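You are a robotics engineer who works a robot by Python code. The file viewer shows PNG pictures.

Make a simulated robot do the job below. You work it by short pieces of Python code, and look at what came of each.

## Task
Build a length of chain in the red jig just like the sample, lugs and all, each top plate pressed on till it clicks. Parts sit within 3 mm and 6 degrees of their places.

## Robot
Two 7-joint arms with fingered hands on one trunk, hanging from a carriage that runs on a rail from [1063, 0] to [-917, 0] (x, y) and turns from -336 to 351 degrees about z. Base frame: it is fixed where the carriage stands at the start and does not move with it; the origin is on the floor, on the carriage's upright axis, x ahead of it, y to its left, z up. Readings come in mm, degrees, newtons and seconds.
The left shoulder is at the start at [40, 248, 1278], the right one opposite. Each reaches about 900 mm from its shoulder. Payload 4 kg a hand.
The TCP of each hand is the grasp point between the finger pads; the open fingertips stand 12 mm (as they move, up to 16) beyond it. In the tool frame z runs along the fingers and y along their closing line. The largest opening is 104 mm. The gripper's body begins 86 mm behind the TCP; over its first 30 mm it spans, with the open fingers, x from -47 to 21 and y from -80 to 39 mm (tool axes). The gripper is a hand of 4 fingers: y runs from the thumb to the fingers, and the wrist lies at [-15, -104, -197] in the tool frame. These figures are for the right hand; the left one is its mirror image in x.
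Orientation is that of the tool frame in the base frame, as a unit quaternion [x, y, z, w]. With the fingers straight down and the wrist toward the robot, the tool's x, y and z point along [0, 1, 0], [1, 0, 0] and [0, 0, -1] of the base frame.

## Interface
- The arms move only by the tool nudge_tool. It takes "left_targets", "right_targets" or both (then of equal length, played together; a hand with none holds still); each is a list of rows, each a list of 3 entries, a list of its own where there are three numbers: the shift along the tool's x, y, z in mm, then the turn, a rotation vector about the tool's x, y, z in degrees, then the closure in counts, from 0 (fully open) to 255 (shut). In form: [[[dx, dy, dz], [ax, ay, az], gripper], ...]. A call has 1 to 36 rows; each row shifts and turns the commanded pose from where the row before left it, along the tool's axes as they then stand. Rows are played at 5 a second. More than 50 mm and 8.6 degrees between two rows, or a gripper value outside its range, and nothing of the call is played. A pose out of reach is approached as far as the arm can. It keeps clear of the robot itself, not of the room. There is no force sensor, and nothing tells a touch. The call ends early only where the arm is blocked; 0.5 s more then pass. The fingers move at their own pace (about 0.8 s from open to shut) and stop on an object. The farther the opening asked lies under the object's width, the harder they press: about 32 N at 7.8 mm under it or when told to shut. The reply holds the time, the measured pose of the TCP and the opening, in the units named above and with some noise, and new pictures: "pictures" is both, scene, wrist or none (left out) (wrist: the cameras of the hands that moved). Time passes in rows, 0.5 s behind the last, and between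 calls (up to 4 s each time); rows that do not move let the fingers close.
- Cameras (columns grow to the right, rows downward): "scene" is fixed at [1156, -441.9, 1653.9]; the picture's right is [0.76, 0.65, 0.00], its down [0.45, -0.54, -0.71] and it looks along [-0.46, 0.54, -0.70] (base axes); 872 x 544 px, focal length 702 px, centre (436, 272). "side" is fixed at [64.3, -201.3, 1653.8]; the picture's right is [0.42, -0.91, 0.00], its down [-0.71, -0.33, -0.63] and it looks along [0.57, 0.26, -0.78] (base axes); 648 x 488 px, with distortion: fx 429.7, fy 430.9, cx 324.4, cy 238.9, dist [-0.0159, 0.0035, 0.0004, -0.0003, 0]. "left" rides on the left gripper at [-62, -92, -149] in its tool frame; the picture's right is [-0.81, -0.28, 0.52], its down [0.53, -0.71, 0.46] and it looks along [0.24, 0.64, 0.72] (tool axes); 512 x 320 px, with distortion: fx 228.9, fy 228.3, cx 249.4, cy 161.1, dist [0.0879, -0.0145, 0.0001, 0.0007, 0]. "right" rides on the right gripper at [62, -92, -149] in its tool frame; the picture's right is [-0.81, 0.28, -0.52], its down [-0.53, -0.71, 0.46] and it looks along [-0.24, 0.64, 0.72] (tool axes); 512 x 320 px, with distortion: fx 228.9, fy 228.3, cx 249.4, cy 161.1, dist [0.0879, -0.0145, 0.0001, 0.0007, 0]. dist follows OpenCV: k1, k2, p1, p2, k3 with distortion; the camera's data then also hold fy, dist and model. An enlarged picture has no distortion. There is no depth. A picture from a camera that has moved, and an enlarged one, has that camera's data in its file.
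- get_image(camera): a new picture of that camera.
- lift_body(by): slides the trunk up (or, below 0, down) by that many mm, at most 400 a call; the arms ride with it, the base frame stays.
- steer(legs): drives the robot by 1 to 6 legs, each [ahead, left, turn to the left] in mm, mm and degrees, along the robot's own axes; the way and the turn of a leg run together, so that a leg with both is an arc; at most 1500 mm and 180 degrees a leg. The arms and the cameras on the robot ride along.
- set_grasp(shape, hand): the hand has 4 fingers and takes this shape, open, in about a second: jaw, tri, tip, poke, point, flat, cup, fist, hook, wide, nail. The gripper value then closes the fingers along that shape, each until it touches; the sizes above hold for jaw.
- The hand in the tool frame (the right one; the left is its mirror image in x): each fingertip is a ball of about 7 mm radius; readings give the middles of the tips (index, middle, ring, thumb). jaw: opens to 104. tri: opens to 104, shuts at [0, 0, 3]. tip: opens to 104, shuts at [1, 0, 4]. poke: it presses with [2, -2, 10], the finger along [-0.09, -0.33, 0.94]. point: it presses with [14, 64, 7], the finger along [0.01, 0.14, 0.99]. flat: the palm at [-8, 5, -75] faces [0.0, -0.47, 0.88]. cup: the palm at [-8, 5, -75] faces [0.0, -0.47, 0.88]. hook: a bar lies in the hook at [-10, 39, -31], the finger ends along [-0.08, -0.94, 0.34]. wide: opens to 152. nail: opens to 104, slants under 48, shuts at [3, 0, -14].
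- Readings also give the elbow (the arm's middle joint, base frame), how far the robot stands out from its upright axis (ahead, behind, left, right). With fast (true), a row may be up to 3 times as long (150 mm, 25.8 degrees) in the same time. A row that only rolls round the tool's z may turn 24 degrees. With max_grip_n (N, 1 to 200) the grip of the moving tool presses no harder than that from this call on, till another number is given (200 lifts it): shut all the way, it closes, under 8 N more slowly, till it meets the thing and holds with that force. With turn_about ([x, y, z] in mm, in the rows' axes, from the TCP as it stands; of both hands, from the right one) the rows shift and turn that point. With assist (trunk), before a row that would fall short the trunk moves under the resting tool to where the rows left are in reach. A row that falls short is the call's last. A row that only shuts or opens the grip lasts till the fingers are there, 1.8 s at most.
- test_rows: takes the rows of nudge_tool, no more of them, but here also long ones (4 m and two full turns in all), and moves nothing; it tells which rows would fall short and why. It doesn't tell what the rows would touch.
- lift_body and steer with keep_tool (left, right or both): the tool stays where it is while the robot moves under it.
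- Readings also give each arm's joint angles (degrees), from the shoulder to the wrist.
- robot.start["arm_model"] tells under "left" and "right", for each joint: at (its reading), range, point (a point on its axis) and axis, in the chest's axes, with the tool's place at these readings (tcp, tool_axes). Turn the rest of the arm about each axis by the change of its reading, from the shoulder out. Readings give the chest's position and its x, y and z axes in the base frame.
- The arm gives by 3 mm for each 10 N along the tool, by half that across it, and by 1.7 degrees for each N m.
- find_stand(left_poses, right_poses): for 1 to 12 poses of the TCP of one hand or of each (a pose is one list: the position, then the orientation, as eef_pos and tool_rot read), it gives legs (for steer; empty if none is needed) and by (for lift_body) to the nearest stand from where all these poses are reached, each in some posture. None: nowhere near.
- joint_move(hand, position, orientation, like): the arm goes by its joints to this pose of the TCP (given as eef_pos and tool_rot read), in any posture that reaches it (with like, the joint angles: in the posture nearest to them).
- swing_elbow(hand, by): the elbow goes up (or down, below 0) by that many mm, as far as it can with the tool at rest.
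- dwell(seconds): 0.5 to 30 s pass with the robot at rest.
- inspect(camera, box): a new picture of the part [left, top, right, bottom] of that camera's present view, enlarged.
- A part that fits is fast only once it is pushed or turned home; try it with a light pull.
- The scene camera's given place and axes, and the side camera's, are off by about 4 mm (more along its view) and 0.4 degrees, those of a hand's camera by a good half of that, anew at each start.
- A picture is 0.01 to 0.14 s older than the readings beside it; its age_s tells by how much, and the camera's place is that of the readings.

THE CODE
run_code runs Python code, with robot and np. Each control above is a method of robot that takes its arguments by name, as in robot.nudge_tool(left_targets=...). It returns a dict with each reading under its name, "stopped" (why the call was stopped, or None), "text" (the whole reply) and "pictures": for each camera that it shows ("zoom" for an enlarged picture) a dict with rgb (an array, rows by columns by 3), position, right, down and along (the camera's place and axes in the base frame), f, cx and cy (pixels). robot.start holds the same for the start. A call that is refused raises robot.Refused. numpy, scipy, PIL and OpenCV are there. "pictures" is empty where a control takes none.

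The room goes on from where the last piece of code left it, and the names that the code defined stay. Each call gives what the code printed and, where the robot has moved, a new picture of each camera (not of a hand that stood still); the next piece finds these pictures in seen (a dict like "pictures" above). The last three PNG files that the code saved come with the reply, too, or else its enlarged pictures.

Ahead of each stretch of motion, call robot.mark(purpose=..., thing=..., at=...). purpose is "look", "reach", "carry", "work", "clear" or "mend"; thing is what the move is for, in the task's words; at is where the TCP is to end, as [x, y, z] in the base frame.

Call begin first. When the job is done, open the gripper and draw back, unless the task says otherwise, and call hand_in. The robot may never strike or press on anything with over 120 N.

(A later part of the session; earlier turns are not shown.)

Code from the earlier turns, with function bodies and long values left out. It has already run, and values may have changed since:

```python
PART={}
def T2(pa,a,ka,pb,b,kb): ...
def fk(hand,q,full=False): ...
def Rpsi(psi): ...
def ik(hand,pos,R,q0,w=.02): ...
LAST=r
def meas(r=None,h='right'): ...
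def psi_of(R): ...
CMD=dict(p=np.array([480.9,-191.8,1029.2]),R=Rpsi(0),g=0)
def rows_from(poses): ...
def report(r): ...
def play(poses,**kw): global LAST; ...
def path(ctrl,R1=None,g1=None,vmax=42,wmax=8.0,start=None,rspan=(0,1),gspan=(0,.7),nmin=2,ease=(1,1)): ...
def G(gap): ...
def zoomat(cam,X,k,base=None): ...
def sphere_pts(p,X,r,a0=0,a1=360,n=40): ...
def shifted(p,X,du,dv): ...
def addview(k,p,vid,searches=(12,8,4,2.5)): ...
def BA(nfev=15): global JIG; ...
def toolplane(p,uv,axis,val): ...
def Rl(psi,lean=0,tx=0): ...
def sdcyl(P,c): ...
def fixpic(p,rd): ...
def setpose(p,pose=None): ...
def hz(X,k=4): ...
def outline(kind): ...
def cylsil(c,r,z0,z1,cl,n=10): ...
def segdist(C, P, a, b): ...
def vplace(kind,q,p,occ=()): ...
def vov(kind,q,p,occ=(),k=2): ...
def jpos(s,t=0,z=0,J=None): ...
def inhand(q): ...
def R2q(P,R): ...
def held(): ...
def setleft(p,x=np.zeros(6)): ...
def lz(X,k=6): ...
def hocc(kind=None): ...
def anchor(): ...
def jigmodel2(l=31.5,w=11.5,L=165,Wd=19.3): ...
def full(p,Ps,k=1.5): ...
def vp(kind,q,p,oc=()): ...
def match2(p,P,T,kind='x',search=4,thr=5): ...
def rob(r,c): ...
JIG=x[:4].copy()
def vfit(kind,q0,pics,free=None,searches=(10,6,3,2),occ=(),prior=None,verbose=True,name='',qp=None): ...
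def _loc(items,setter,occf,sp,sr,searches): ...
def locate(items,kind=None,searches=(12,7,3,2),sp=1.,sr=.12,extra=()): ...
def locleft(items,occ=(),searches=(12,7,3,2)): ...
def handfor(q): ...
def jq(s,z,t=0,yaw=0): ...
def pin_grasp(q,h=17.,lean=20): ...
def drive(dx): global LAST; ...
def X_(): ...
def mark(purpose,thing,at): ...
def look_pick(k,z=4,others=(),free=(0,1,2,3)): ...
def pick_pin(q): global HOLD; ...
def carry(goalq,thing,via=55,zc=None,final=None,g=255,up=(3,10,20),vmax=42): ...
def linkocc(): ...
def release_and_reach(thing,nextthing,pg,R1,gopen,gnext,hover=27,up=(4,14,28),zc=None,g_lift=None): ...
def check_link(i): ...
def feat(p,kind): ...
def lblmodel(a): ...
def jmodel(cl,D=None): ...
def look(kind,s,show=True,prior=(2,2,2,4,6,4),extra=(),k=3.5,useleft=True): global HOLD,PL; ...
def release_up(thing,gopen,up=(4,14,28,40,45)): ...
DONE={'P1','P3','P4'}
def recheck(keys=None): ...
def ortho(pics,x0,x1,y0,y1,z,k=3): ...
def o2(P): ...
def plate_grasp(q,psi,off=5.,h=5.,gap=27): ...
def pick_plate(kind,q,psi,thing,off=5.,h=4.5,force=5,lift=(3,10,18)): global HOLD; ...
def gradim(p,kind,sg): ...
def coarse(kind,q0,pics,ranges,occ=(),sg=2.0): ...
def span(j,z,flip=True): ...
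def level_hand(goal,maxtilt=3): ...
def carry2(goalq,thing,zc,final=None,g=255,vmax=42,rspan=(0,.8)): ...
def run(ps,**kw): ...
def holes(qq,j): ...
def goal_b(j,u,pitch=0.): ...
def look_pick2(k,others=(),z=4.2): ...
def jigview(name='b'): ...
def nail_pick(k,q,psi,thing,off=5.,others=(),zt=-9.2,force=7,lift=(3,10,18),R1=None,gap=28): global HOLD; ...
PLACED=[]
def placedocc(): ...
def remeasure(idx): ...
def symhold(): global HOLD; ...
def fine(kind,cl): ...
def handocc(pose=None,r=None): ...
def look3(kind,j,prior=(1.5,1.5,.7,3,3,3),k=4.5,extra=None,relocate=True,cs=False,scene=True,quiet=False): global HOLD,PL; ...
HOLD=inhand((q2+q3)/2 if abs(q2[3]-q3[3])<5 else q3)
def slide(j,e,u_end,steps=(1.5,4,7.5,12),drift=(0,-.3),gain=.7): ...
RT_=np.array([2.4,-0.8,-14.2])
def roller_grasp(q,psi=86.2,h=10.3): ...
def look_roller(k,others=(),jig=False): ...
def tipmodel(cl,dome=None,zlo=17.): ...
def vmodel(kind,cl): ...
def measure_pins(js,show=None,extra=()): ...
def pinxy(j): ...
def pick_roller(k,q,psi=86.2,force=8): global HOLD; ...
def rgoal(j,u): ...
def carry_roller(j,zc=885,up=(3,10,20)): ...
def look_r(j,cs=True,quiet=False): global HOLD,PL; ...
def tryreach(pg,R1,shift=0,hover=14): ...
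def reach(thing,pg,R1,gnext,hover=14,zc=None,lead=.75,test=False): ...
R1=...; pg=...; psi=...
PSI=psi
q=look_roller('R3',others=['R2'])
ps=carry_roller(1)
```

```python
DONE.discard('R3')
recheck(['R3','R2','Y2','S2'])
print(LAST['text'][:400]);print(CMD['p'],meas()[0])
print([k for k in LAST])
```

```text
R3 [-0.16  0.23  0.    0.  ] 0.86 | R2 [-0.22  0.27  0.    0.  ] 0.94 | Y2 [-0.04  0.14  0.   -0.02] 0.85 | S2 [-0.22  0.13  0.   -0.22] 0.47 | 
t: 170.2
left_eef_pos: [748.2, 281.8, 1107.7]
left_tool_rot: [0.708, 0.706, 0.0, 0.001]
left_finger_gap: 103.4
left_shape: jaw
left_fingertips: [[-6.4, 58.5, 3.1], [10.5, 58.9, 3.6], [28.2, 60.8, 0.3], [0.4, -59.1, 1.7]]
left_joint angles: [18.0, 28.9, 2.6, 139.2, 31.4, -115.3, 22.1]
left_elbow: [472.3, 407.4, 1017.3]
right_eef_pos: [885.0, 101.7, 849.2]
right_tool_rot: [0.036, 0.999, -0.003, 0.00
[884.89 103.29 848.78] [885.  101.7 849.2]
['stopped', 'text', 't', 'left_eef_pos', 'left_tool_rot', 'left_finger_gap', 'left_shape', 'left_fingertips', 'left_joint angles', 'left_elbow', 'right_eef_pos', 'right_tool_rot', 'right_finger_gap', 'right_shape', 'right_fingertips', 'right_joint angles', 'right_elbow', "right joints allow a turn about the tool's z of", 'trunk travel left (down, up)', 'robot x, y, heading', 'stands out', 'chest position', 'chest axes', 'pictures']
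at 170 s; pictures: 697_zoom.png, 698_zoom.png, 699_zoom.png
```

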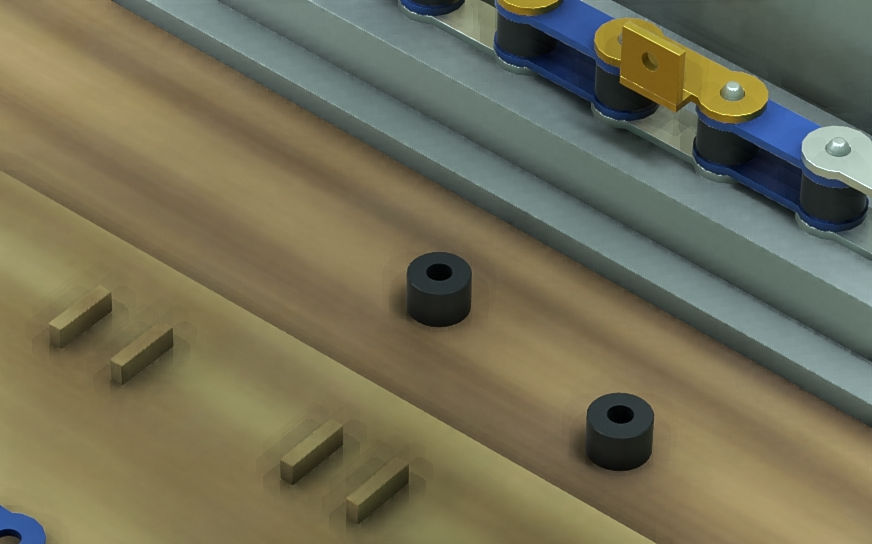

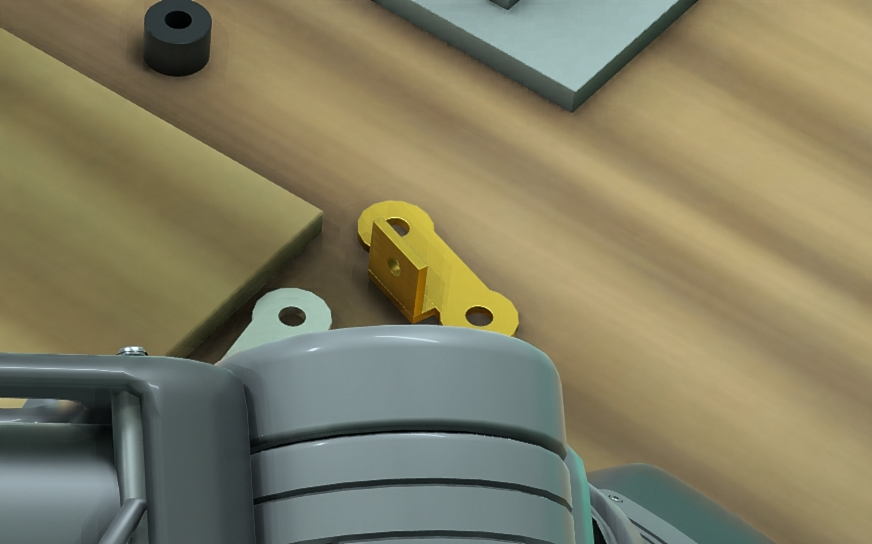

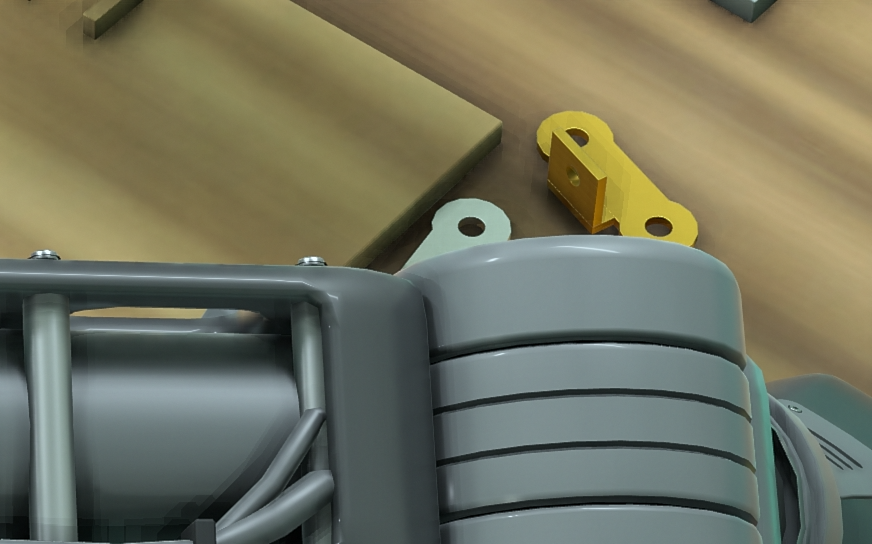

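```python
def play(poses,**kw):
    global LAST
    rows=rows_from(poses)
    r=robot.nudge_tool(right_targets=rows,**kw);LAST=r
    CMD.update(p=np.array(poses[-1][0],float),R=poses[-1][1],g=poses[-1][2])
    report(r)
    odd=[l for l in r['text'].split('\n') if not any(l.startswith(k) for k in r if k not in('stopped','text','pictures'))]
    if odd: print('TEXT:',odd)
    if r['stopped'] or any('short' in l for l in odd):
        CMD.update(p=meas()[0],R=meas()[1]);raise RuntimeError('fell short/stopped')
    return r
def pick_roller(k,q,psi=86.2,force=8,h=10.3,R1=None):
    global HOLD
    pg,R_=roller_grasp(q,psi,h)
    if R1 is None: R1=R_
    else: pg=np.array([q[0],q[1],q[2]-14+h])-R1@RT_
    d=CMD['p']-pg;mark('reach','roller',pg)
    ps=[(pg+d*[a,a,b],R1,CMD['g']) for a,b in((.3,.8),(0,.45),(0,.15),(0,0))]+[(pg,R1,255)]
    r=run(ps,max_grip_n=force)
    assert 11<r['right_finger_gap']<18,'gap'
    q6=np.r_[q[:3],psi+90,0,0];p=hz(q[:3]-[0,0,5],5.5)
    q1=coarse('R',q6,[p],{0:(3,.3),1:(3,.3)},handocc(),sg=1.5)
    qq=vfit('R',q1,[p],free=[0,1,2,4,5],occ=handocc(),searches=(5,3,2),prior=[2,2,.5,2,2]);HOLD=inhand(qq);print('hold',HOLD[0]);DONE.add(k)
    return qq,p
def treach(pg,R1,hover=14,zc=None,lead=.75,margin=(0,0,0)):
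    p0=CMD['p'].copy();pg=pg+margin;hov=pg+[0,0,hover];zc=zc or max(p0[2]+12,hov[2]+45)
    b=path([np.r_[p0[:2]*lead+hov[:2]*(1-lead),zc],np.r_[hov[:2],zc],hov],R1,100,rspan=(.03,.88),gspan=(.1,.8))
    return robot.test_rows(right_targets=rows_from(b+[(pg+[0,0,hover*f],R1,100) for f in(.7,.4,.15,0)]))['text'][:170].replace('\n',' ')
for k,psis in (('R3',(24,30,34,40,45)),('R2',(50,60,70,105,115,125))):
    for psi in psis:
        pg,R1=roller_grasp(PART[k],psi,11)
        print(k,psi,treach(pg,R1,margin=(-3,4,-6)))
```

```text
R3 24 right hand would fall short: row 11, 13, 14 (row 11: the arm would meet the robot's body; short by 7.0 mm and 0.0 degrees; the last pose is in reach with the trunk moved 
R3 30 every row is in reach right fingertips at the last pose, as now bent (base frame): [[626.0, 303.0, 803.0], [627.0, 290.0, 847.0], [634.0, 275.0, 855.0], [618.0, 296.0, 80
R3 34 every row is in reach right fingertips at the last pose, as now bent (base frame): [[626.0, 303.0, 803.0], [627.0, 290.0, 847.0], [636.0, 275.0, 855.0], [619.0, 296.0, 80
R3 40 every row is in reach right fingertips at the last pose, as now bent (base frame): [[625.0, 303.0, 803.0], [628.0, 290.0, 847.0], [639.0, 277.0, 856.0], [619.0, 295.0, 80
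R3 45 every row is in reach right fingertips at the last pose, as now bent (base frame): [[625.0, 304.0, 803.0], [629.0, 291.0, 847.0], [640.0, 278.0, 856.0], [619.0, 295.0, 80
R2 50 every row is in reach right fingertips at the last pose, as now bent (base frame): [[544.0, 318.0, 803.0], [549.0, 306.0, 847.0], [561.0, 295.0, 855.0], [539.0, 309.0, 80
R2 60 every row is in reach right fingertips at the last pose, as now bent (base frame): [[543.0, 319.0, 803.0], [550.0, 308.0, 847.0], [564.0, 298.0, 855.0], [540.0, 309.0, 80
R2 70 every row is in reach right fingertips at the last pose, as now bent (base frame): [[542.0, 319.0, 803.0], [551.0, 309.0, 847.0], [567.0, 302.0, 855.0], [540.0, 309.0, 80
R2 105 every row is in reach right fingertips at the last pose, as now bent (base frame): [[540.0, 318.0, 803.0], [553.0, 315.0, 847.0], [569.0, 319.0, 855.0], [544.0, 309.0, 80
R2 115 every row is in reach right fingertips at the last pose, as now bent (base frame): [[539.0, 317.0, 803.0], [552.0, 317.0, 847.0], [568.0, 324.0, 855.0], [545.0, 309.0, 80
R2 125 right hand would fall short: row 14, 15 (row 14: the arm would meet the robot's body; short by 4.0 mm and 0.0 degrees; the last pose is in reach with the trunk moved by -
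at 170 s; pictures: scene, side
```

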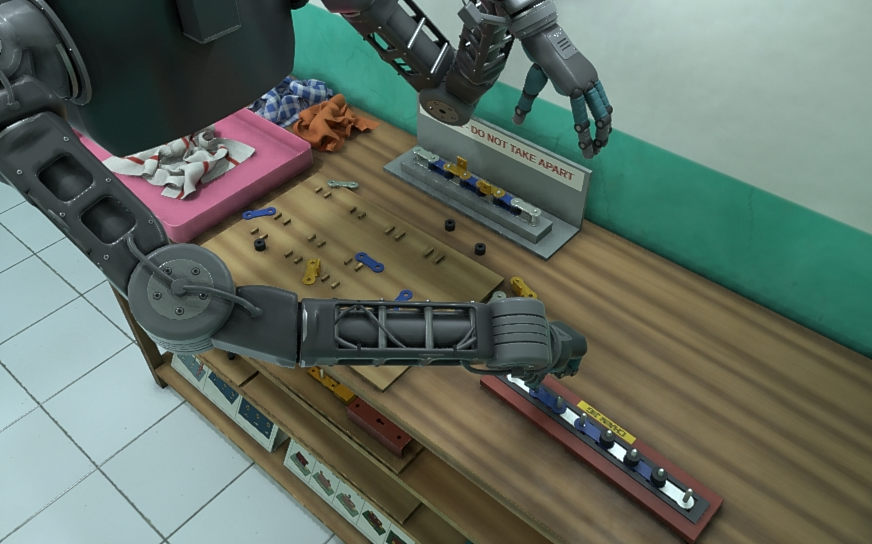

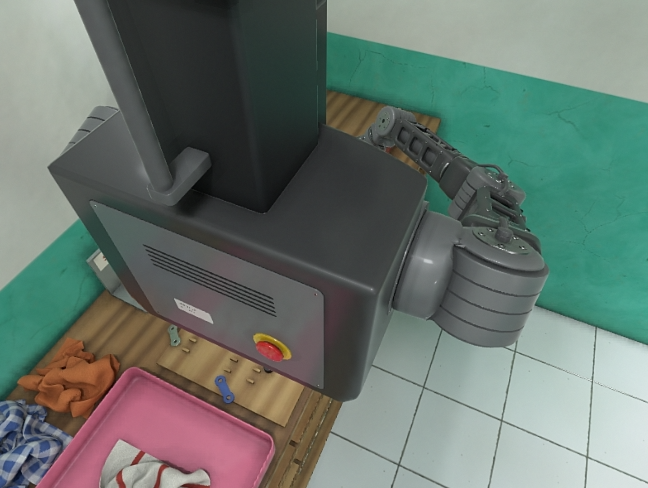

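```python
PSI=31
pg,R1=roller_grasp(PART['R3'],PSI,11)
p0=CMD['p'].copy();hov=pg+[0,0,14];zc=868
mark('mend','roller',pg)
r=run(path([np.r_[p0[:2]*.8+hov[:2]*.2,zc],np.r_[hov[:2],zc],hov],R1,G(31),rspan=(.03,.88),gspan=(.1,.6)))
CMD['p']=(CMD['p']+meas()[0])/2
q=look_roller('R3',others=['R2'])
```

```text
t 172.8 stop None | tcp [629.3 294.9 809.4] psi 31.08 | err [ 0.87  0.38 -0.98] [-0.37 -0.19  0.08] | gap 31.6 tips [2.0, 23.3, -13.7] [2.0, -23.0, -14.8]
   q [40.9, -17.6, -95.1, 72.7, 8.0, -71.7, 69.1] elbow [546.0, -123.2, 1046.7] base [315.1, 1.8, -0.2] chest [313.3, -0.9, 1277.4]
true-cmd [ 0.84 -0.31 -0.63 -0.01 -0.03  0.02] good 104/153 sd [0.02 0.02 0.06] | reading-true [-0.4   0.5   0.14]
R3 [626.46 296.09 813.49  -0.  ] good ['42/69'] sd [0.12 0.03 0.16]
moved [-0.05 -0.08 -0.09  0.  ]
at 173 s; pictures: scene, right, side, a.png
```

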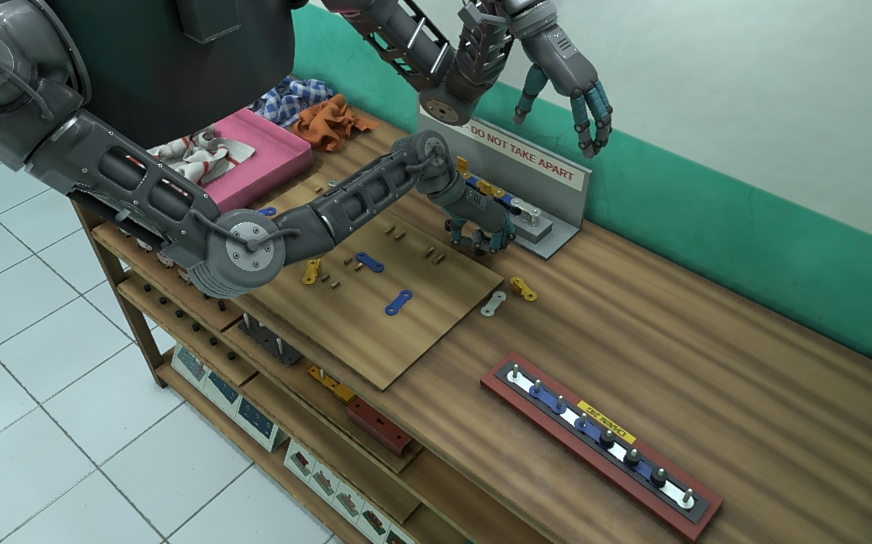

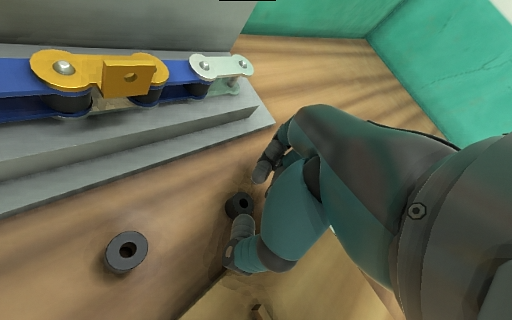

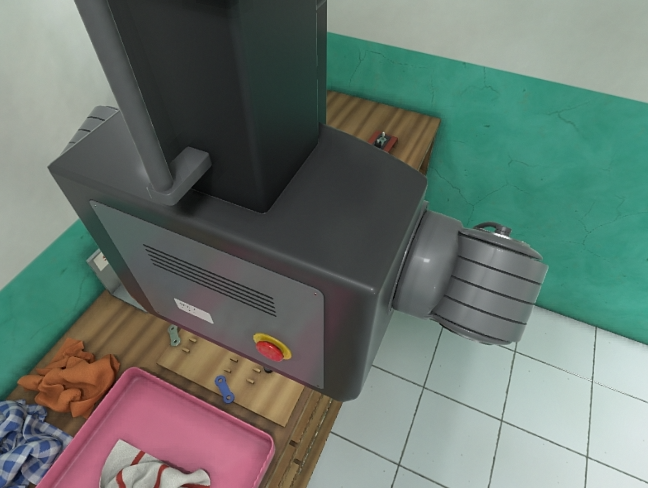

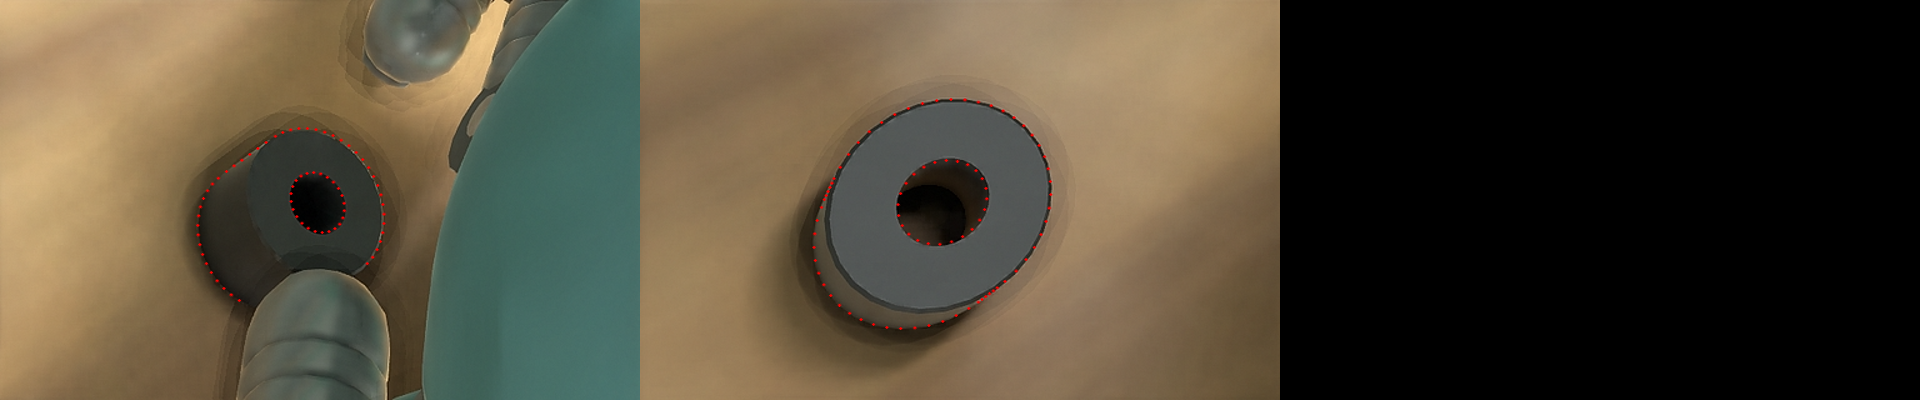

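```python
qq,p=pick_roller('R3',q,psi=PSI,h=10.8)
r=run(carry_roller(1))
assert r['right_finger_gap']>11
CMD['p']=(CMD['p']+meas()[0])/2
qq,e=look_r(1)
```

```text
t 175.4 stop None | tcp [627.5 293.8 796.5] psi 31.18 | err [-0.88 -0.64  0.41] [-0.37 -0.19  0.18] | gap 13.9 tips [3.1, 14.5, -14.2] [2.9, -16.4, -15.0]
   q [41.5, -17.8, -97.2, 71.1, 8.7, -69.9, 70.9] elbow [549.6, -120.0, 1050.9] base [315.1, 1.7, -0.2] chest [313.3, -0.8, 1277.1]
R [625.74 296.61 813.73 121.     0.9   -0.67] good ['40/62'] sd [0.17 0.03 0.21 0.37 0.27]
hold [  3.21  -1.14 -17.64]
t 178.7 stop None | tcp [882.6 102.8 844.3] psi 86.22 | err [ 0.39  0.35 -0.16] [-0.24 -0.22 -0.02] | gap 13.4 tips [2.5, 13.8, -12.6] [1.9, -16.0, -14.6]
   q [59.7, 3.8, -76.5, 52.9, 86.5, -53.0, -49.5] elbow [640.2, -242.9, 1118.0] base [315.1, 1.7, -0.2] chest [314.0, -0.4, 1273.8]
true-cmd [-0.64 -0.81 -0.11  0.    0.02 -0.06] good 147/150 sd [0.03 0.08 0.17] | reading-true [0.84 0.99 0.03]
left off [-0.24 -0.64 -0.21 -0.02  0.03  0.02] good 178/178 sd [0.32 0.22 0.32]
hand only [878.79 100.95 861.72 176.18  -0.28   0.83] good ['42/55'] sd [0.11 0.15 0.23 0.37 0.27]
R [879.   101.3  861.36 176.18   1.36   0.36] good ['37/56', '51/56'] sd [0.04 0.05 0.07 0.47 0.27]
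slip [-0.48  0.45  0.54] | roller underside - pin base [ 0.17 -0.55 30.57] tilt [1.36 0.36]
at 179 s; pictures: scene, right, side, a.png
```

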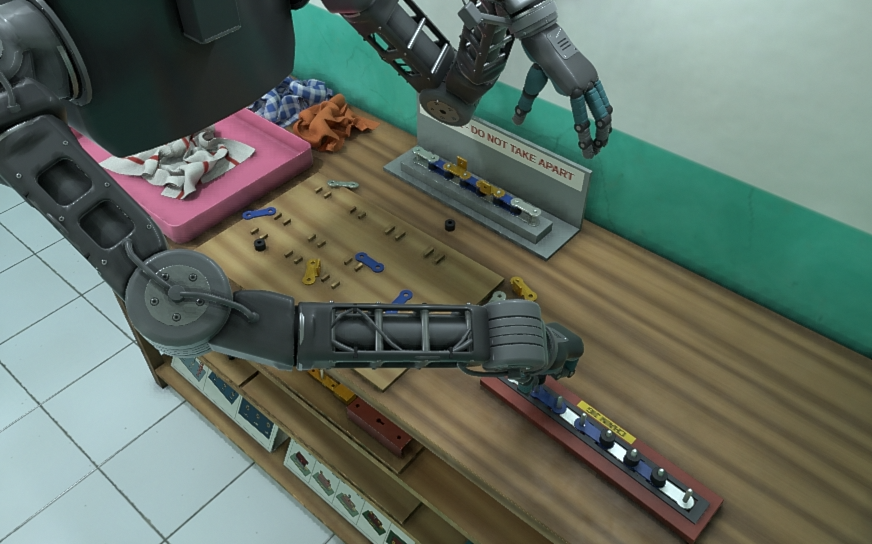

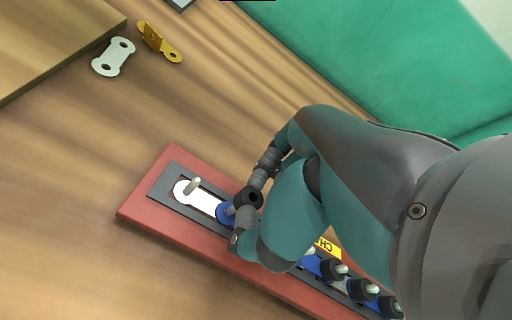

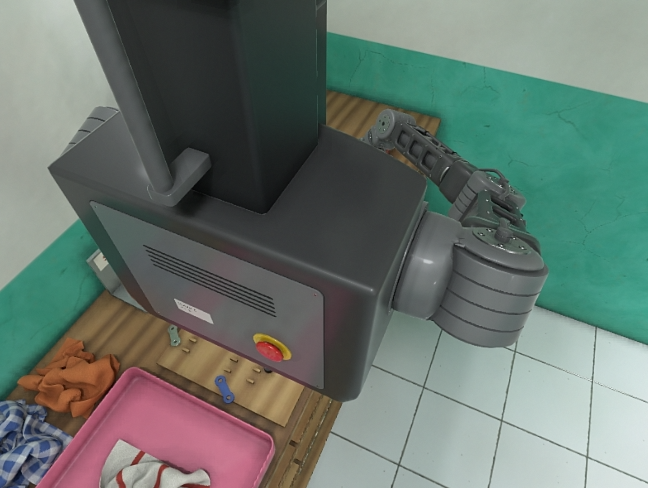

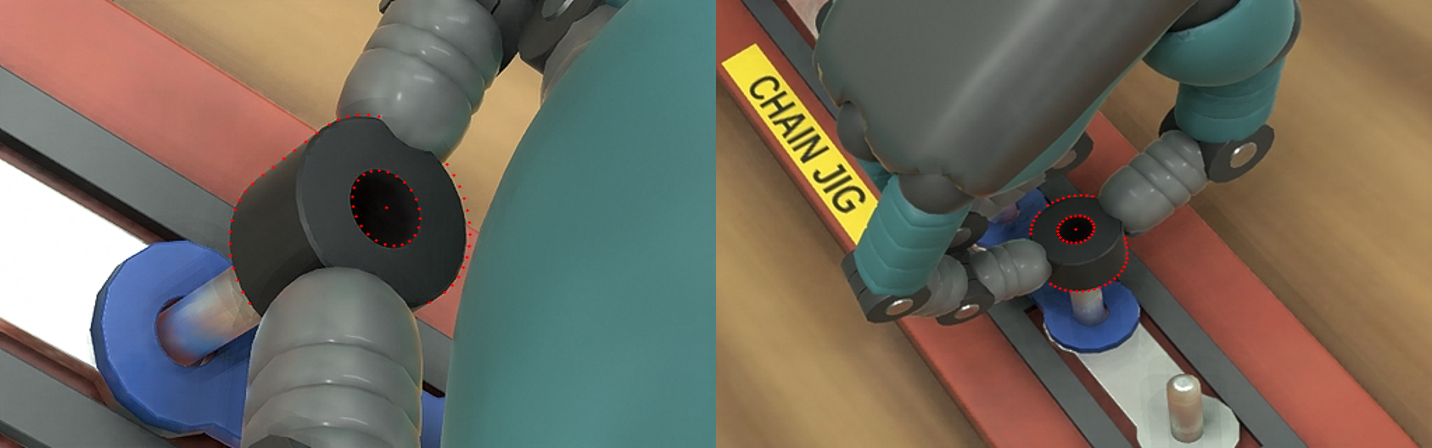

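```python
r=slide(1,e,4,drift=(0.3,0),gain=.7)
qq,e=look_r(1,cs=False)
pg,R1=roller_grasp(PART['R2'],62,10.8);print(treach(pg,R1,zc=885,lead=.9,margin=(-3,4,-6)))
```

```text
t 180.4 stop None | tcp [879.9 103.5 819.3] psi 86.22 | err [-2.07  1.31  1.61] [-0.24 -0.24  0.04] | gap 13.3 tips [2.5, 13.8, -12.6] [1.3, -16.0, -14.9]
   q [57.8, 1.5, -75.9, 48.0, 86.7, -51.6, -53.3] elbow [635.6, -227.1, 1108.3] base [315.1, 1.7, -0.2] chest [314.0, -0.5, 1273.8]
true-cmd [-0.86  1.18  1.3   0.   -0.01  0.02] good 123/123 sd [0.02 0.08 0.15] | reading-true [-1.2   0.13  0.3 ]
left off [-0.21 -0.72 -0.13 -0.03  0.03  0.01] good 209/209 sd [0.18 0.22 0.28]
hand only [878.57 102.82 835.74 176.19   0.05   1.38] good ['23/42'] sd [0.13 0.19 0.26 0.89 0.38]
R [878.61 102.73 836.23 176.19   2.49   0.61] good ['24/40', '39/46'] sd [0.06 0.07 0.08 0.5  0.36]
slip [-0.29 -0.1  -0.13] | roller underside - pin base [-0.24  0.58  5.45] tilt [2.49 0.61]
every row is in reach right fingertips at the last pose, as now bent (base frame): [[549.0, 327.0, 802.0], [552.0, 308.0, 848.0], [564.0, 298.0, 854.0], [536.0, 300.0, 80
at 180 s; pictures: scene, right, side, a.png
```

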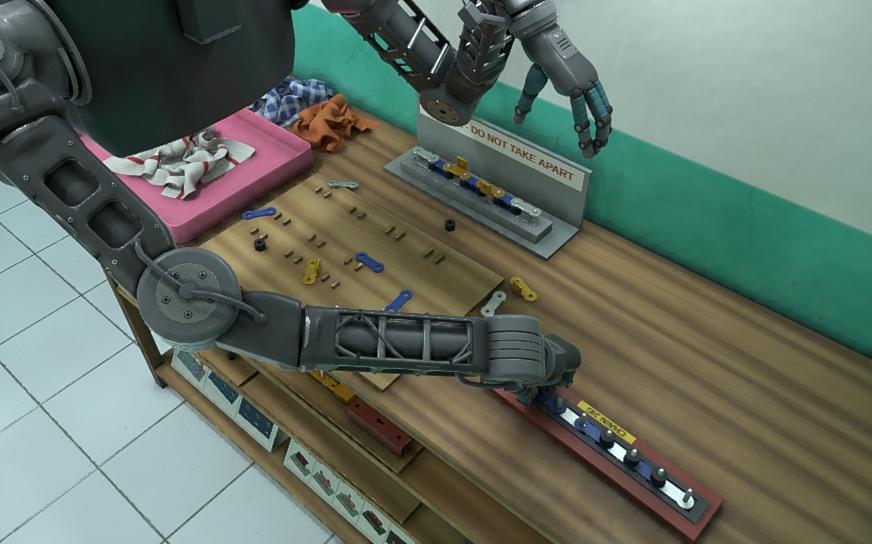

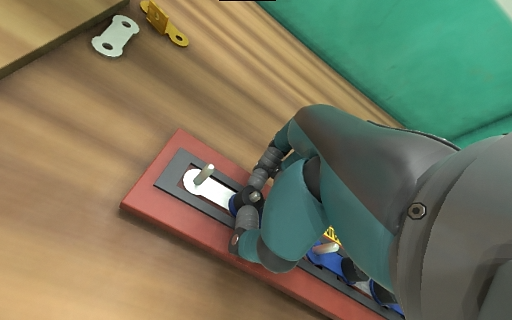

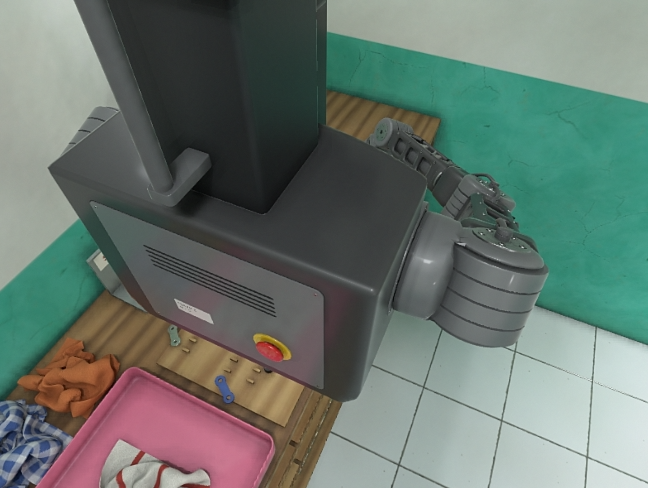

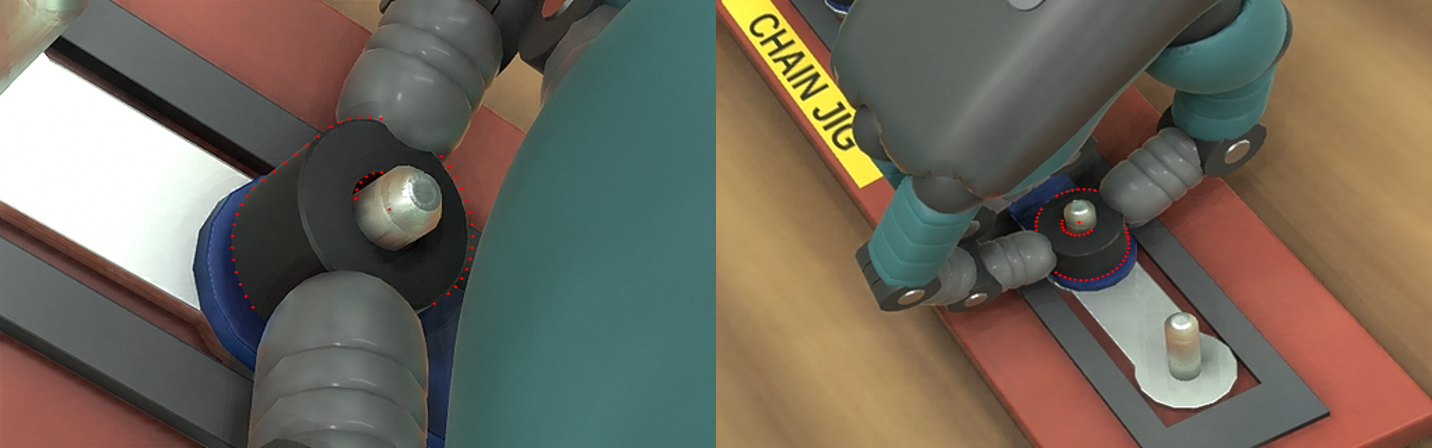

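```python
def rel_reach(thing,nextthing,pg,R1,gopen,gnext,hover=14,up=(4,13,25,36),zc=None,down=0,lead=.75,ctrl=None):
    p0=CMD['p']-[0,0,down];R0=CMD['R']
    a=([(p0,R0,255)] if down else [])+[(p0,R0,gopen)];u=[(p0+[0,0,z],R0,gopen) for z in up]
    hov=pg+[0,0,hover];zc=zc or max(p0[2]+up[-1]+28,hov[2]+25)
    b=path(ctrl or [np.r_[p0[:2],zc],np.r_[p0[:2]*lead+hov[:2]*(1-lead),zc],np.r_[hov[:2],zc],hov],R1,gnext,start=u[-1],rspan=(.1,.9),gspan=(.2,.8),ease=(0,1))
    t=robot.test_rows(right_targets=rows_from(a+u+b+[(pg-[0,0,4],R1,gnext)]))['text']
    if 'every row' not in t: raise RuntimeError(t)
    mark('clear',thing,p0+[0,0,up[-1]]);play(a);mark('reach',nextthing,pg)
    r=play(u+b);CMD['p']=(CMD['p']+meas()[0])/2;return r
PLACED.append(('R',rgoal(1,3)))
PSI=58;pg,R1=roller_grasp(PART['R2'],PSI,10.8)
r=rel_reach('roller','roller',pg,R1,G(31),G(31),down=1.8,zc=872)
q=look_roller('R2',others=['Y2'])
```

```text
t 181.8 stop None | tcp [882.1 102.5 818.4] psi 86.22 | err [ 1.   -0.87  1.2 ] [-0.24 -0.23  0.02] | gap 31.0 tips [2.4, 23.5, -13.7] [1.5, -24.0, -15.1]
   q [57.7, 1.3, -75.9, 47.7, 86.8, -51.5, -53.6] elbow [633.0, -227.1, 1108.0] base [315.1, 1.7, -0.2] chest [314.1, -0.5, 1273.8]
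t 185.3 stop None | tcp [547.5 308.3 807.8] psi 58.06 | err [-0.29 -2.07 -2.37] [-0.11  0.03  0.06] | gap 30.9 tips [2.4, 23.5, -13.7] [1.5, -24.0, -15.1]
   q [35.9, -14.7, -95.8, 80.1, 12.0, -62.8, 45.3] elbow [532.8, -137.9, 1029.1] base [315.1, 1.8, -0.2] chest [313.0, -0.1, 1275.4]
true-cmd [-0.92 -0.01  0.16 -0.   -0.    0.  ] good 52/73 sd [0.13 0.07 0.2 ] | reading-true [ 0.77 -1.03 -1.34]
R2 [545.4  310.99 813.48  -0.  ] good ['52/73'] sd [0.1  0.05 0.14]
moved [ 0.06  0.03 -0.09  0.  ]
at 185 s; pictures: scene, right, side, a.png
```

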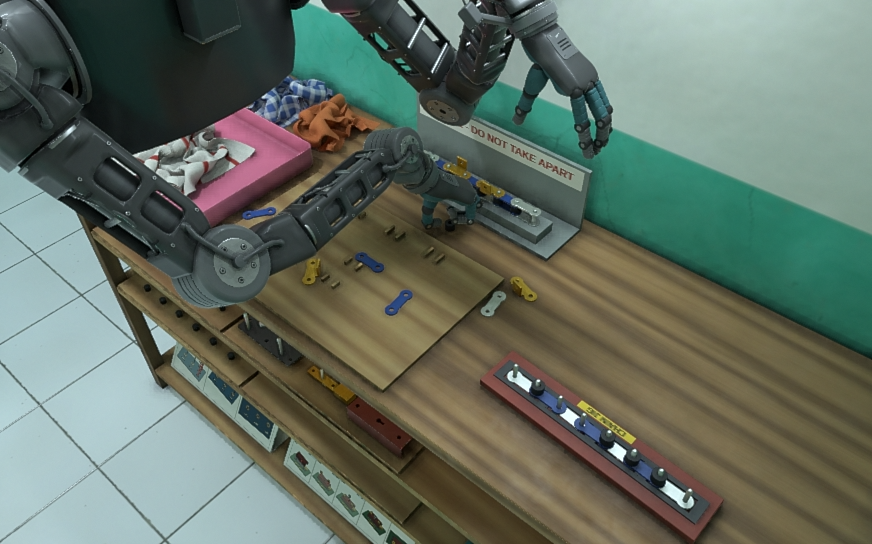

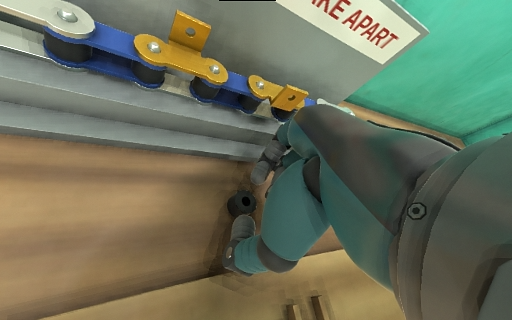

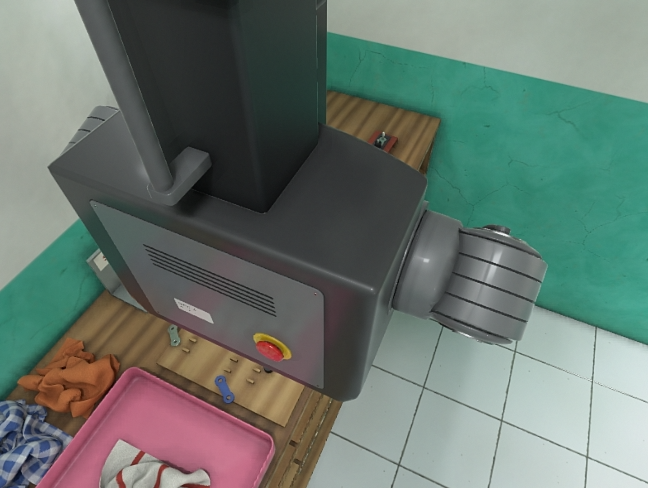

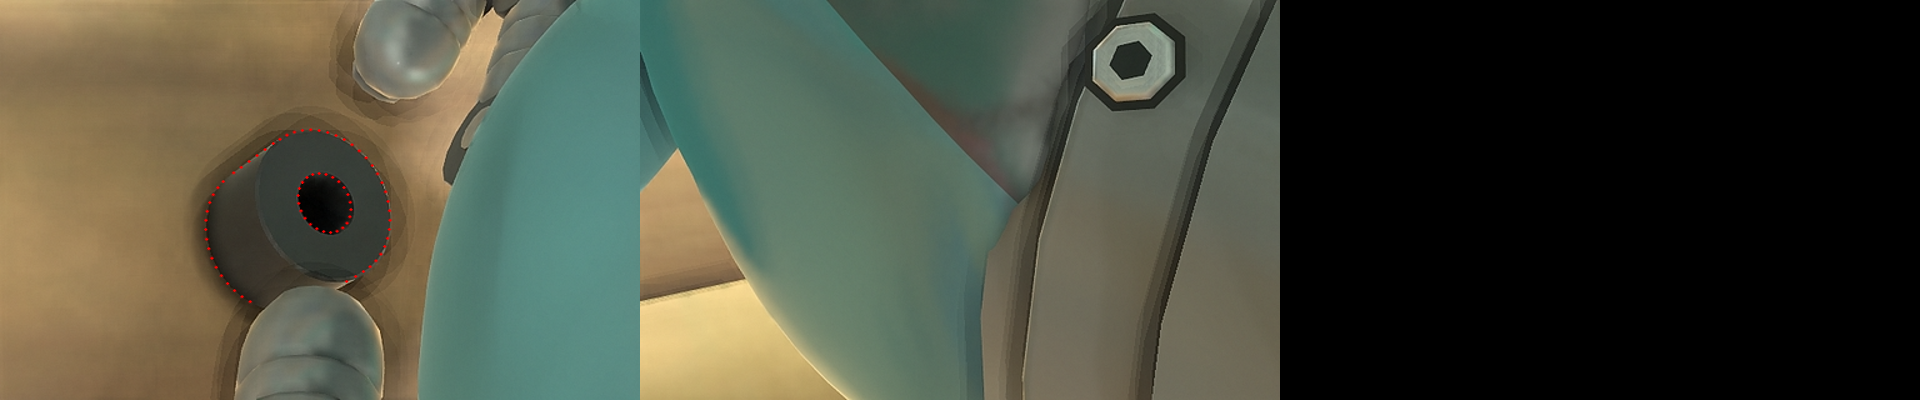

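```python
measure_pins([0,2,3])
qq,p=pick_roller('R2',q,psi=PSI,h=10.6)
def carry_drive(P_,Rn,dx,thing,up=(3,10,20),zc=880,above=16,final=(2.5,0),at=None,gapmin=9):
    """lift, swing to above the goal less the drive, drive, come down to the hover"""
    p0=CMD['p'].copy();R0=CMD['R'];mark('carry',thing,P_ if at is None else at)
    W=P_+[-dx,0,above]
    ps=[(p0+[0,0,z],R0,255) for z in up]
    ps+=path([np.r_[p0[:2],zc],np.r_[p0[:2]*.6+W[:2]*.4,max(zc,W[2])],W],Rn,255,start=ps[-1] if ps else None,rspan=(.05,.9),ease=(0 if ps else 1,1))
    r=run(ps);assert r['right_finger_gap']>gapmin
    r=drive(dx)
    r=run(path([np.r_[P_[:2],P_[2]+above*.8],P_+[0,0,final[0]+3]],Rn,255,vmax=14)+[(P_+[0,0,z],Rn,255) for z in final])
    CMD['p']=(CMD['p']+meas()[0])/2;return r
g=rgoal(2,26.3+5);Rn=Rpsi(JIG[3]+90);P_=g[:3]-Rn@HOLD[0]
r=carry_drive(P_,Rn,90,'roller',at=P_-[0,0,27])
qq,e=look_r(2)
```

```text
0 [-0.22  0.27] 2 [0.02 0.  ] 3 [-0.01  0.  ] | in jig: [[0.05, -0.19], [-0.34, 0.44], [-0.4, -0.52]]
t 187.7 stop None | tcp [547.9 310.7 794.3] psi 58.06 | err [ 0.04  0.3  -1.58] [-0.11  0.03  0.06] | gap 13.6 tips [2.4, 14.0, -13.4] [3.7, -16.7, -15.3]
   q [35.2, -14.8, -96.1, 78.1, 11.4, -60.9, 45.2] elbow [528.1, -135.0, 1022.5] base [315.1, 1.7, -0.2] chest [313.0, -0.1, 1275.4]
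R [544.54 312.67 813.36 148.    -0.24   0.39] good ['41/62'] sd [0.15 0.08 0.2  0.36 0.24]
hold [  4.02   0.17 -17.48]
t 190.8 stop None | tcp [831.5 100.4 863.2] psi 86.22 | err [-0.79  1.52  2.58] [ 0.01  0.23 -0.02] | gap 12.4 tips [2.4, 14.0, -13.4] [2.1, -15.4, -14.8]
   q [56.5, 11.2, -75.5, 71.2, 78.0, -54.4, -36.8] elbow [626.2, -283.6, 1105.6] base [315.1, 1.7, -0.2] chest [312.9, -0.1, 1275.3]
t 192.4 stop None | tcp [921.8  99.  862.7] psi 86.68 | err [-0.74  0.06  1.04] [-0.23 -0.11  0.44] | gap 12.4 tips [2.4, 14.0, -13.4] [2.1, -15.4, -14.8]
   q [56.5, 11.1, -75.5, 71.1, 78.1, -54.6, -37.3] elbow [719.1, -282.9, 1104.4] base [407.2, 2.0, 0.1] chest [403.5, -0.5, 1275.6]
t 193.8 stop None | tcp [920.5 101.  845.3] psi 86.68 | err [-1.79  2.12  0.68] [-0.23 -0.11  0.44] | gap 12.4 tips [2.4, 14.0, -13.4] [2.1, -15.4, -14.8]
   q [55.1, 10.4, -75.7, 69.1, 77.8, -53.3, -39.0] elbow [715.8, -277.6, 1099.0] base [407.5, 2.0, 0.1] chest [404.0, -0.5, 1275.6]
true-cmd [ 0.51  0.67  0.13 -0.01 -0.1   0.24] good 137/138 sd [0.05 0.07 0.16] | reading-true [-1.4   0.39  0.21]
left off [ 0.07 -0.33  0.56 -0.04 -0.    0.04] good 133/133 sd [0.25 0.22 0.32]
hand only [917.18 100.66 862.45 176.47  -0.12   2.6 ] good ['38/62'] sd [0.1  0.14 0.22 0.35 0.26]
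R [917.03 100.33 863.15 176.47   0.53   2.23] good ['38/60', '35/65'] sd [0.04 0.04 0.06 0.37 0.25]
slip [ 0.8  -0.74 -0.59] | roller underside - pin base [-0.78  0.81 32.36] tilt [0.53 2.23]
at 194 s; pictures: scene, right, left, side, a.png
```

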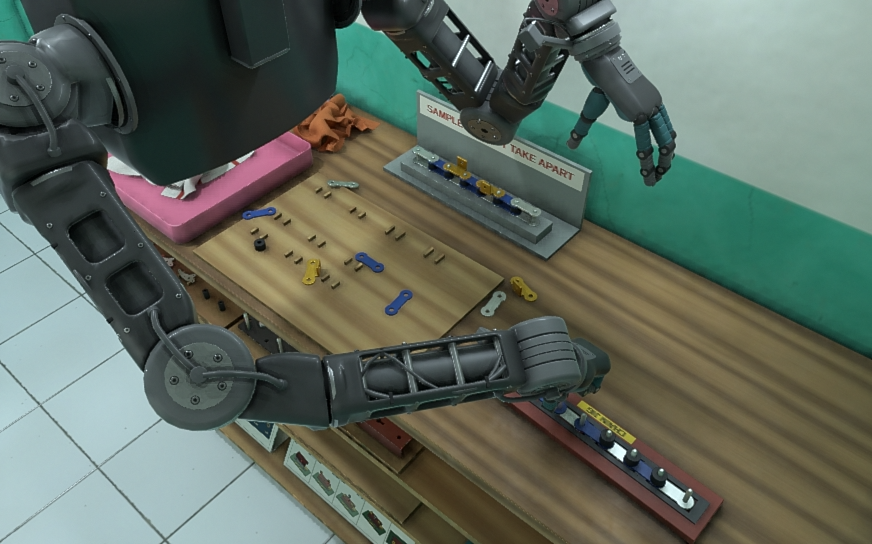

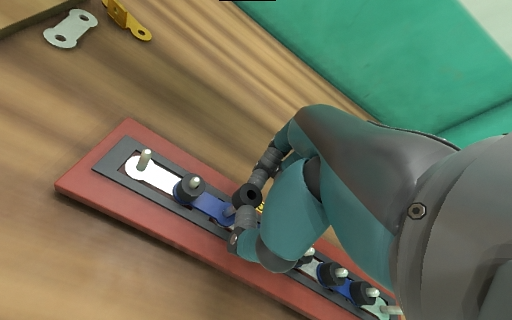

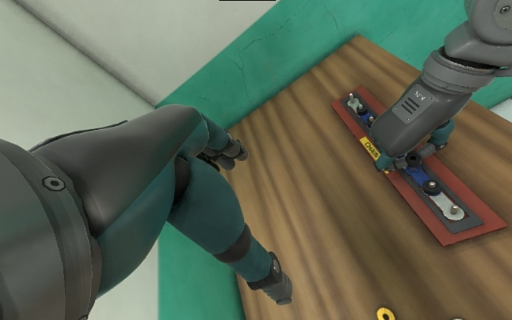

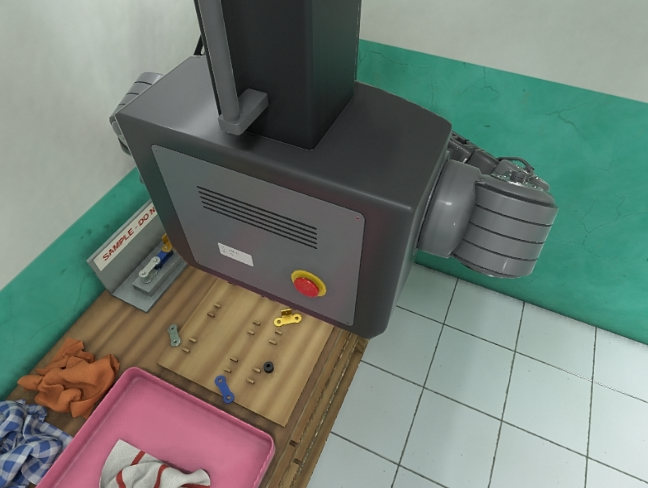

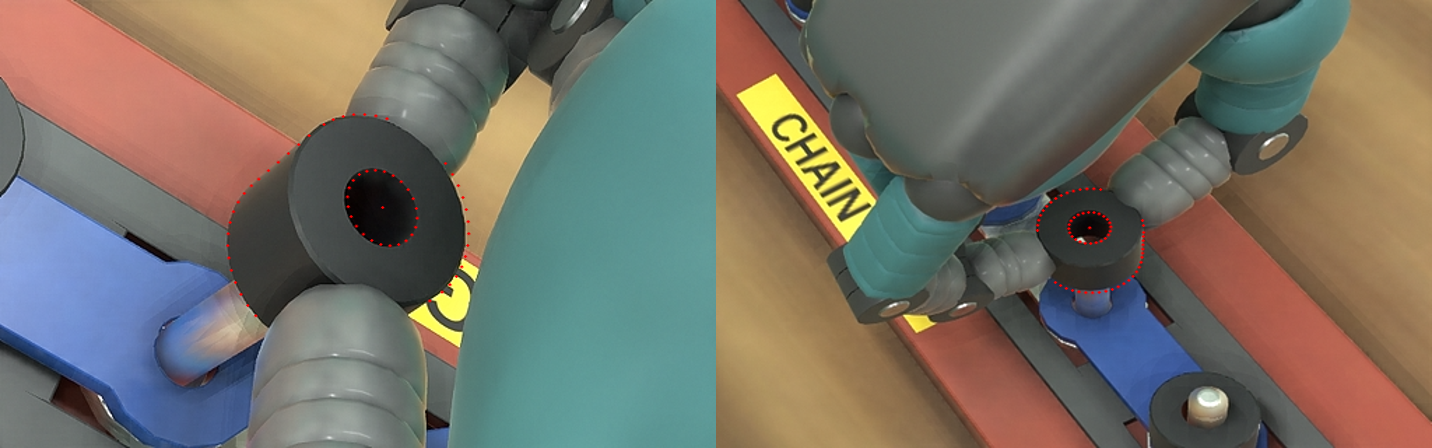

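```python
r=slide(2,e,3.6,steps=(2.5,5.5,9,14),drift=(0.3,-.2),gain=.9)
qq,e=look_r(2,cs=False)
```

```text
t 195.5 stop None | tcp [924.  100.8 816.2] psi 86.68 | err [ 1.16  1.19 -0.12] [-0.11 -0.01  0.2 ] | gap 12.4 tips [3.0, 13.1, -12.8] [2.1, -15.4, -14.8]
   q [53.1, 8.5, -75.6, 64.3, 78.3, -51.4, -43.1] elbow [710.1, -266.0, 1085.7] base [407.5, 2.0, 0.1] chest [405.0, -1.8, 1277.8]
true-cmd [ 1.37  0.91  0.36 -0.   -0.02  0.05] good 106/107 sd [0.04 0.08 0.14] | reading-true [-0.21  0.28 -0.48]
left off [ 0.03 -0.33  0.56 -0.04 -0.01  0.04] good 162/162 sd [0.28 0.22 0.32]
hand only [919.32 100.21 834.42 176.52  -1.47   0.08] good ['27/39'] sd [0.17 0.23 0.23 1.18 0.62]
R [919.29 100.19 835.13 176.52   1.76  -0.99] good ['20/37', '28/48'] sd [0.06 0.06 0.09 0.56 0.39]
slip [ 0.04 -0.06 -0.39] | roller underside - pin base [0.69 0.51 4.34] tilt [ 1.76 -0.99]
at 196 s; pictures: scene, right, side, a.png
```

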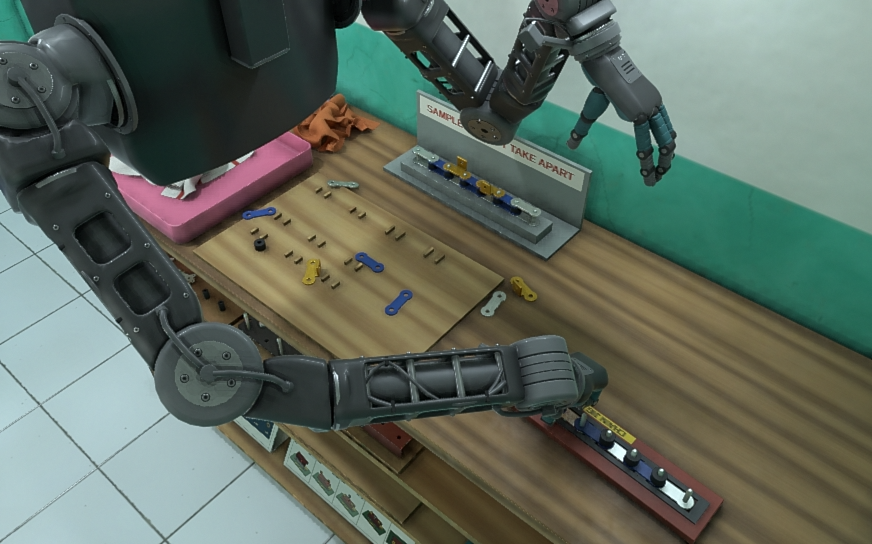

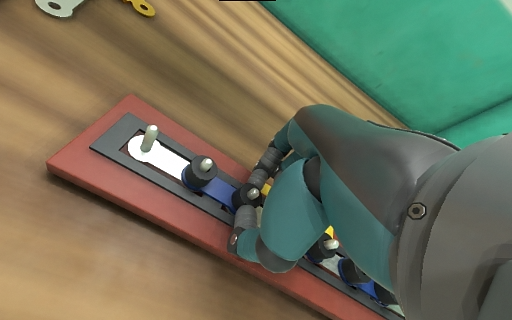

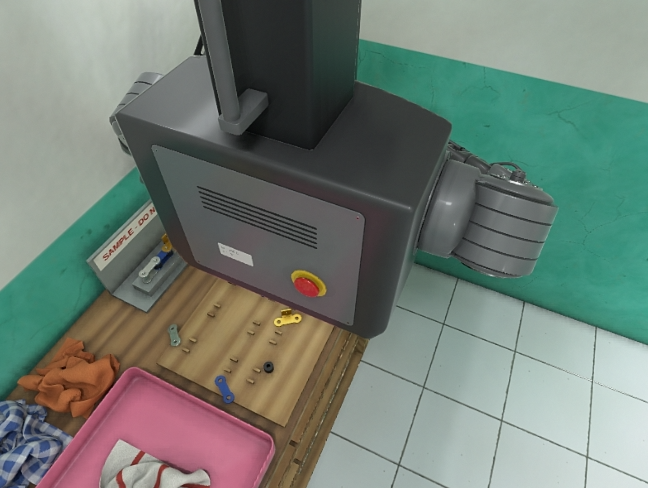

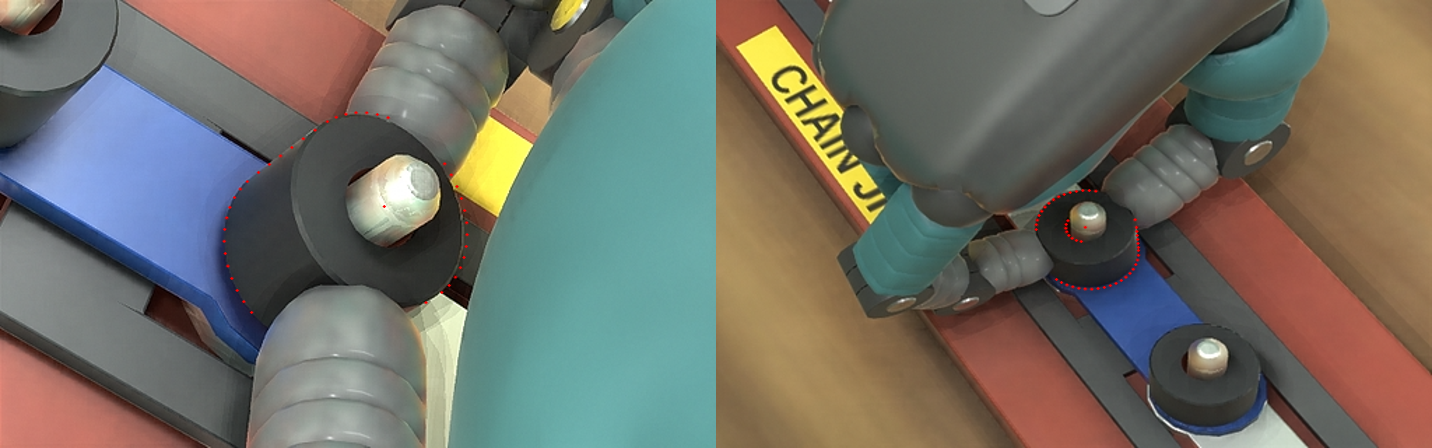

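```python
PLACED.append(('R',rgoal(2,3)))
recheck(['B5','B3','Y1'])
PSI=PART['B5'][3]-90
pg,R1=plate_grasp(PART['B5'],PSI,off=0,h=7.8)
r=rel_reach('roller','inner plate',pg,R1,G(31),G(28),hover=9,down=.8,zc=872)
q=look_pick2('B5',others=['S2','Y2'])
```

```text
B5 [-0.11  0.03  0.   -0.02] 0.95 | B3 [-0.1   0.16  0.   -0.02] 0.96 | Y1 [-0.05  0.06  0.   -0.06] 1.00 | 
t 197.0 stop None | tcp [924.2 100.6 815.7] psi 86.68 | err [-0.01  0.08 -0.18] [-0.23  0.01  0.16] | gap 31.0 tips [2.2, 23.0, -14.4] [1.7, -23.9, -14.9]
   q [53.1, 8.5, -75.6, 64.2, 78.3, -51.4, -43.2] elbow [709.7, -267.0, 1089.3] base [407.5, 2.0, 0.1] chest [405.0, -1.8, 1277.8]
t 200.7 stop None | tcp [606.3 102.6 812.8] psi 6.32 | err [-0.57 -1.83  1.31] [0.16 0.01 0.01] | gap 29.7 tips [1.6, 22.2, -13.9] [2.0, -22.6, -14.7]
   q [18.2, 9.5, -94.3, 113.3, -19.9, -100.4, 84.1] elbow [542.7, -270.9, 966.8] base [407.5, 2.0, 0.1] chest [405.0, -1.8, 1277.9]
true-cmd [ 1.11 -0.6   1.28 -0.   -0.05 -0.03] good 294/297 sd [0.07 0.03 0.1 ] | reading-true [-1.25  0.14 -0.95]
B5 [605.63 106.71 811.67  96.24] good ['89/90'] sd [0.09 0.03 0.14 0.08]
moved [ 0.01  0.   -0.02 -0.08]
at 201 s; pictures: scene, right, side, a.png
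```

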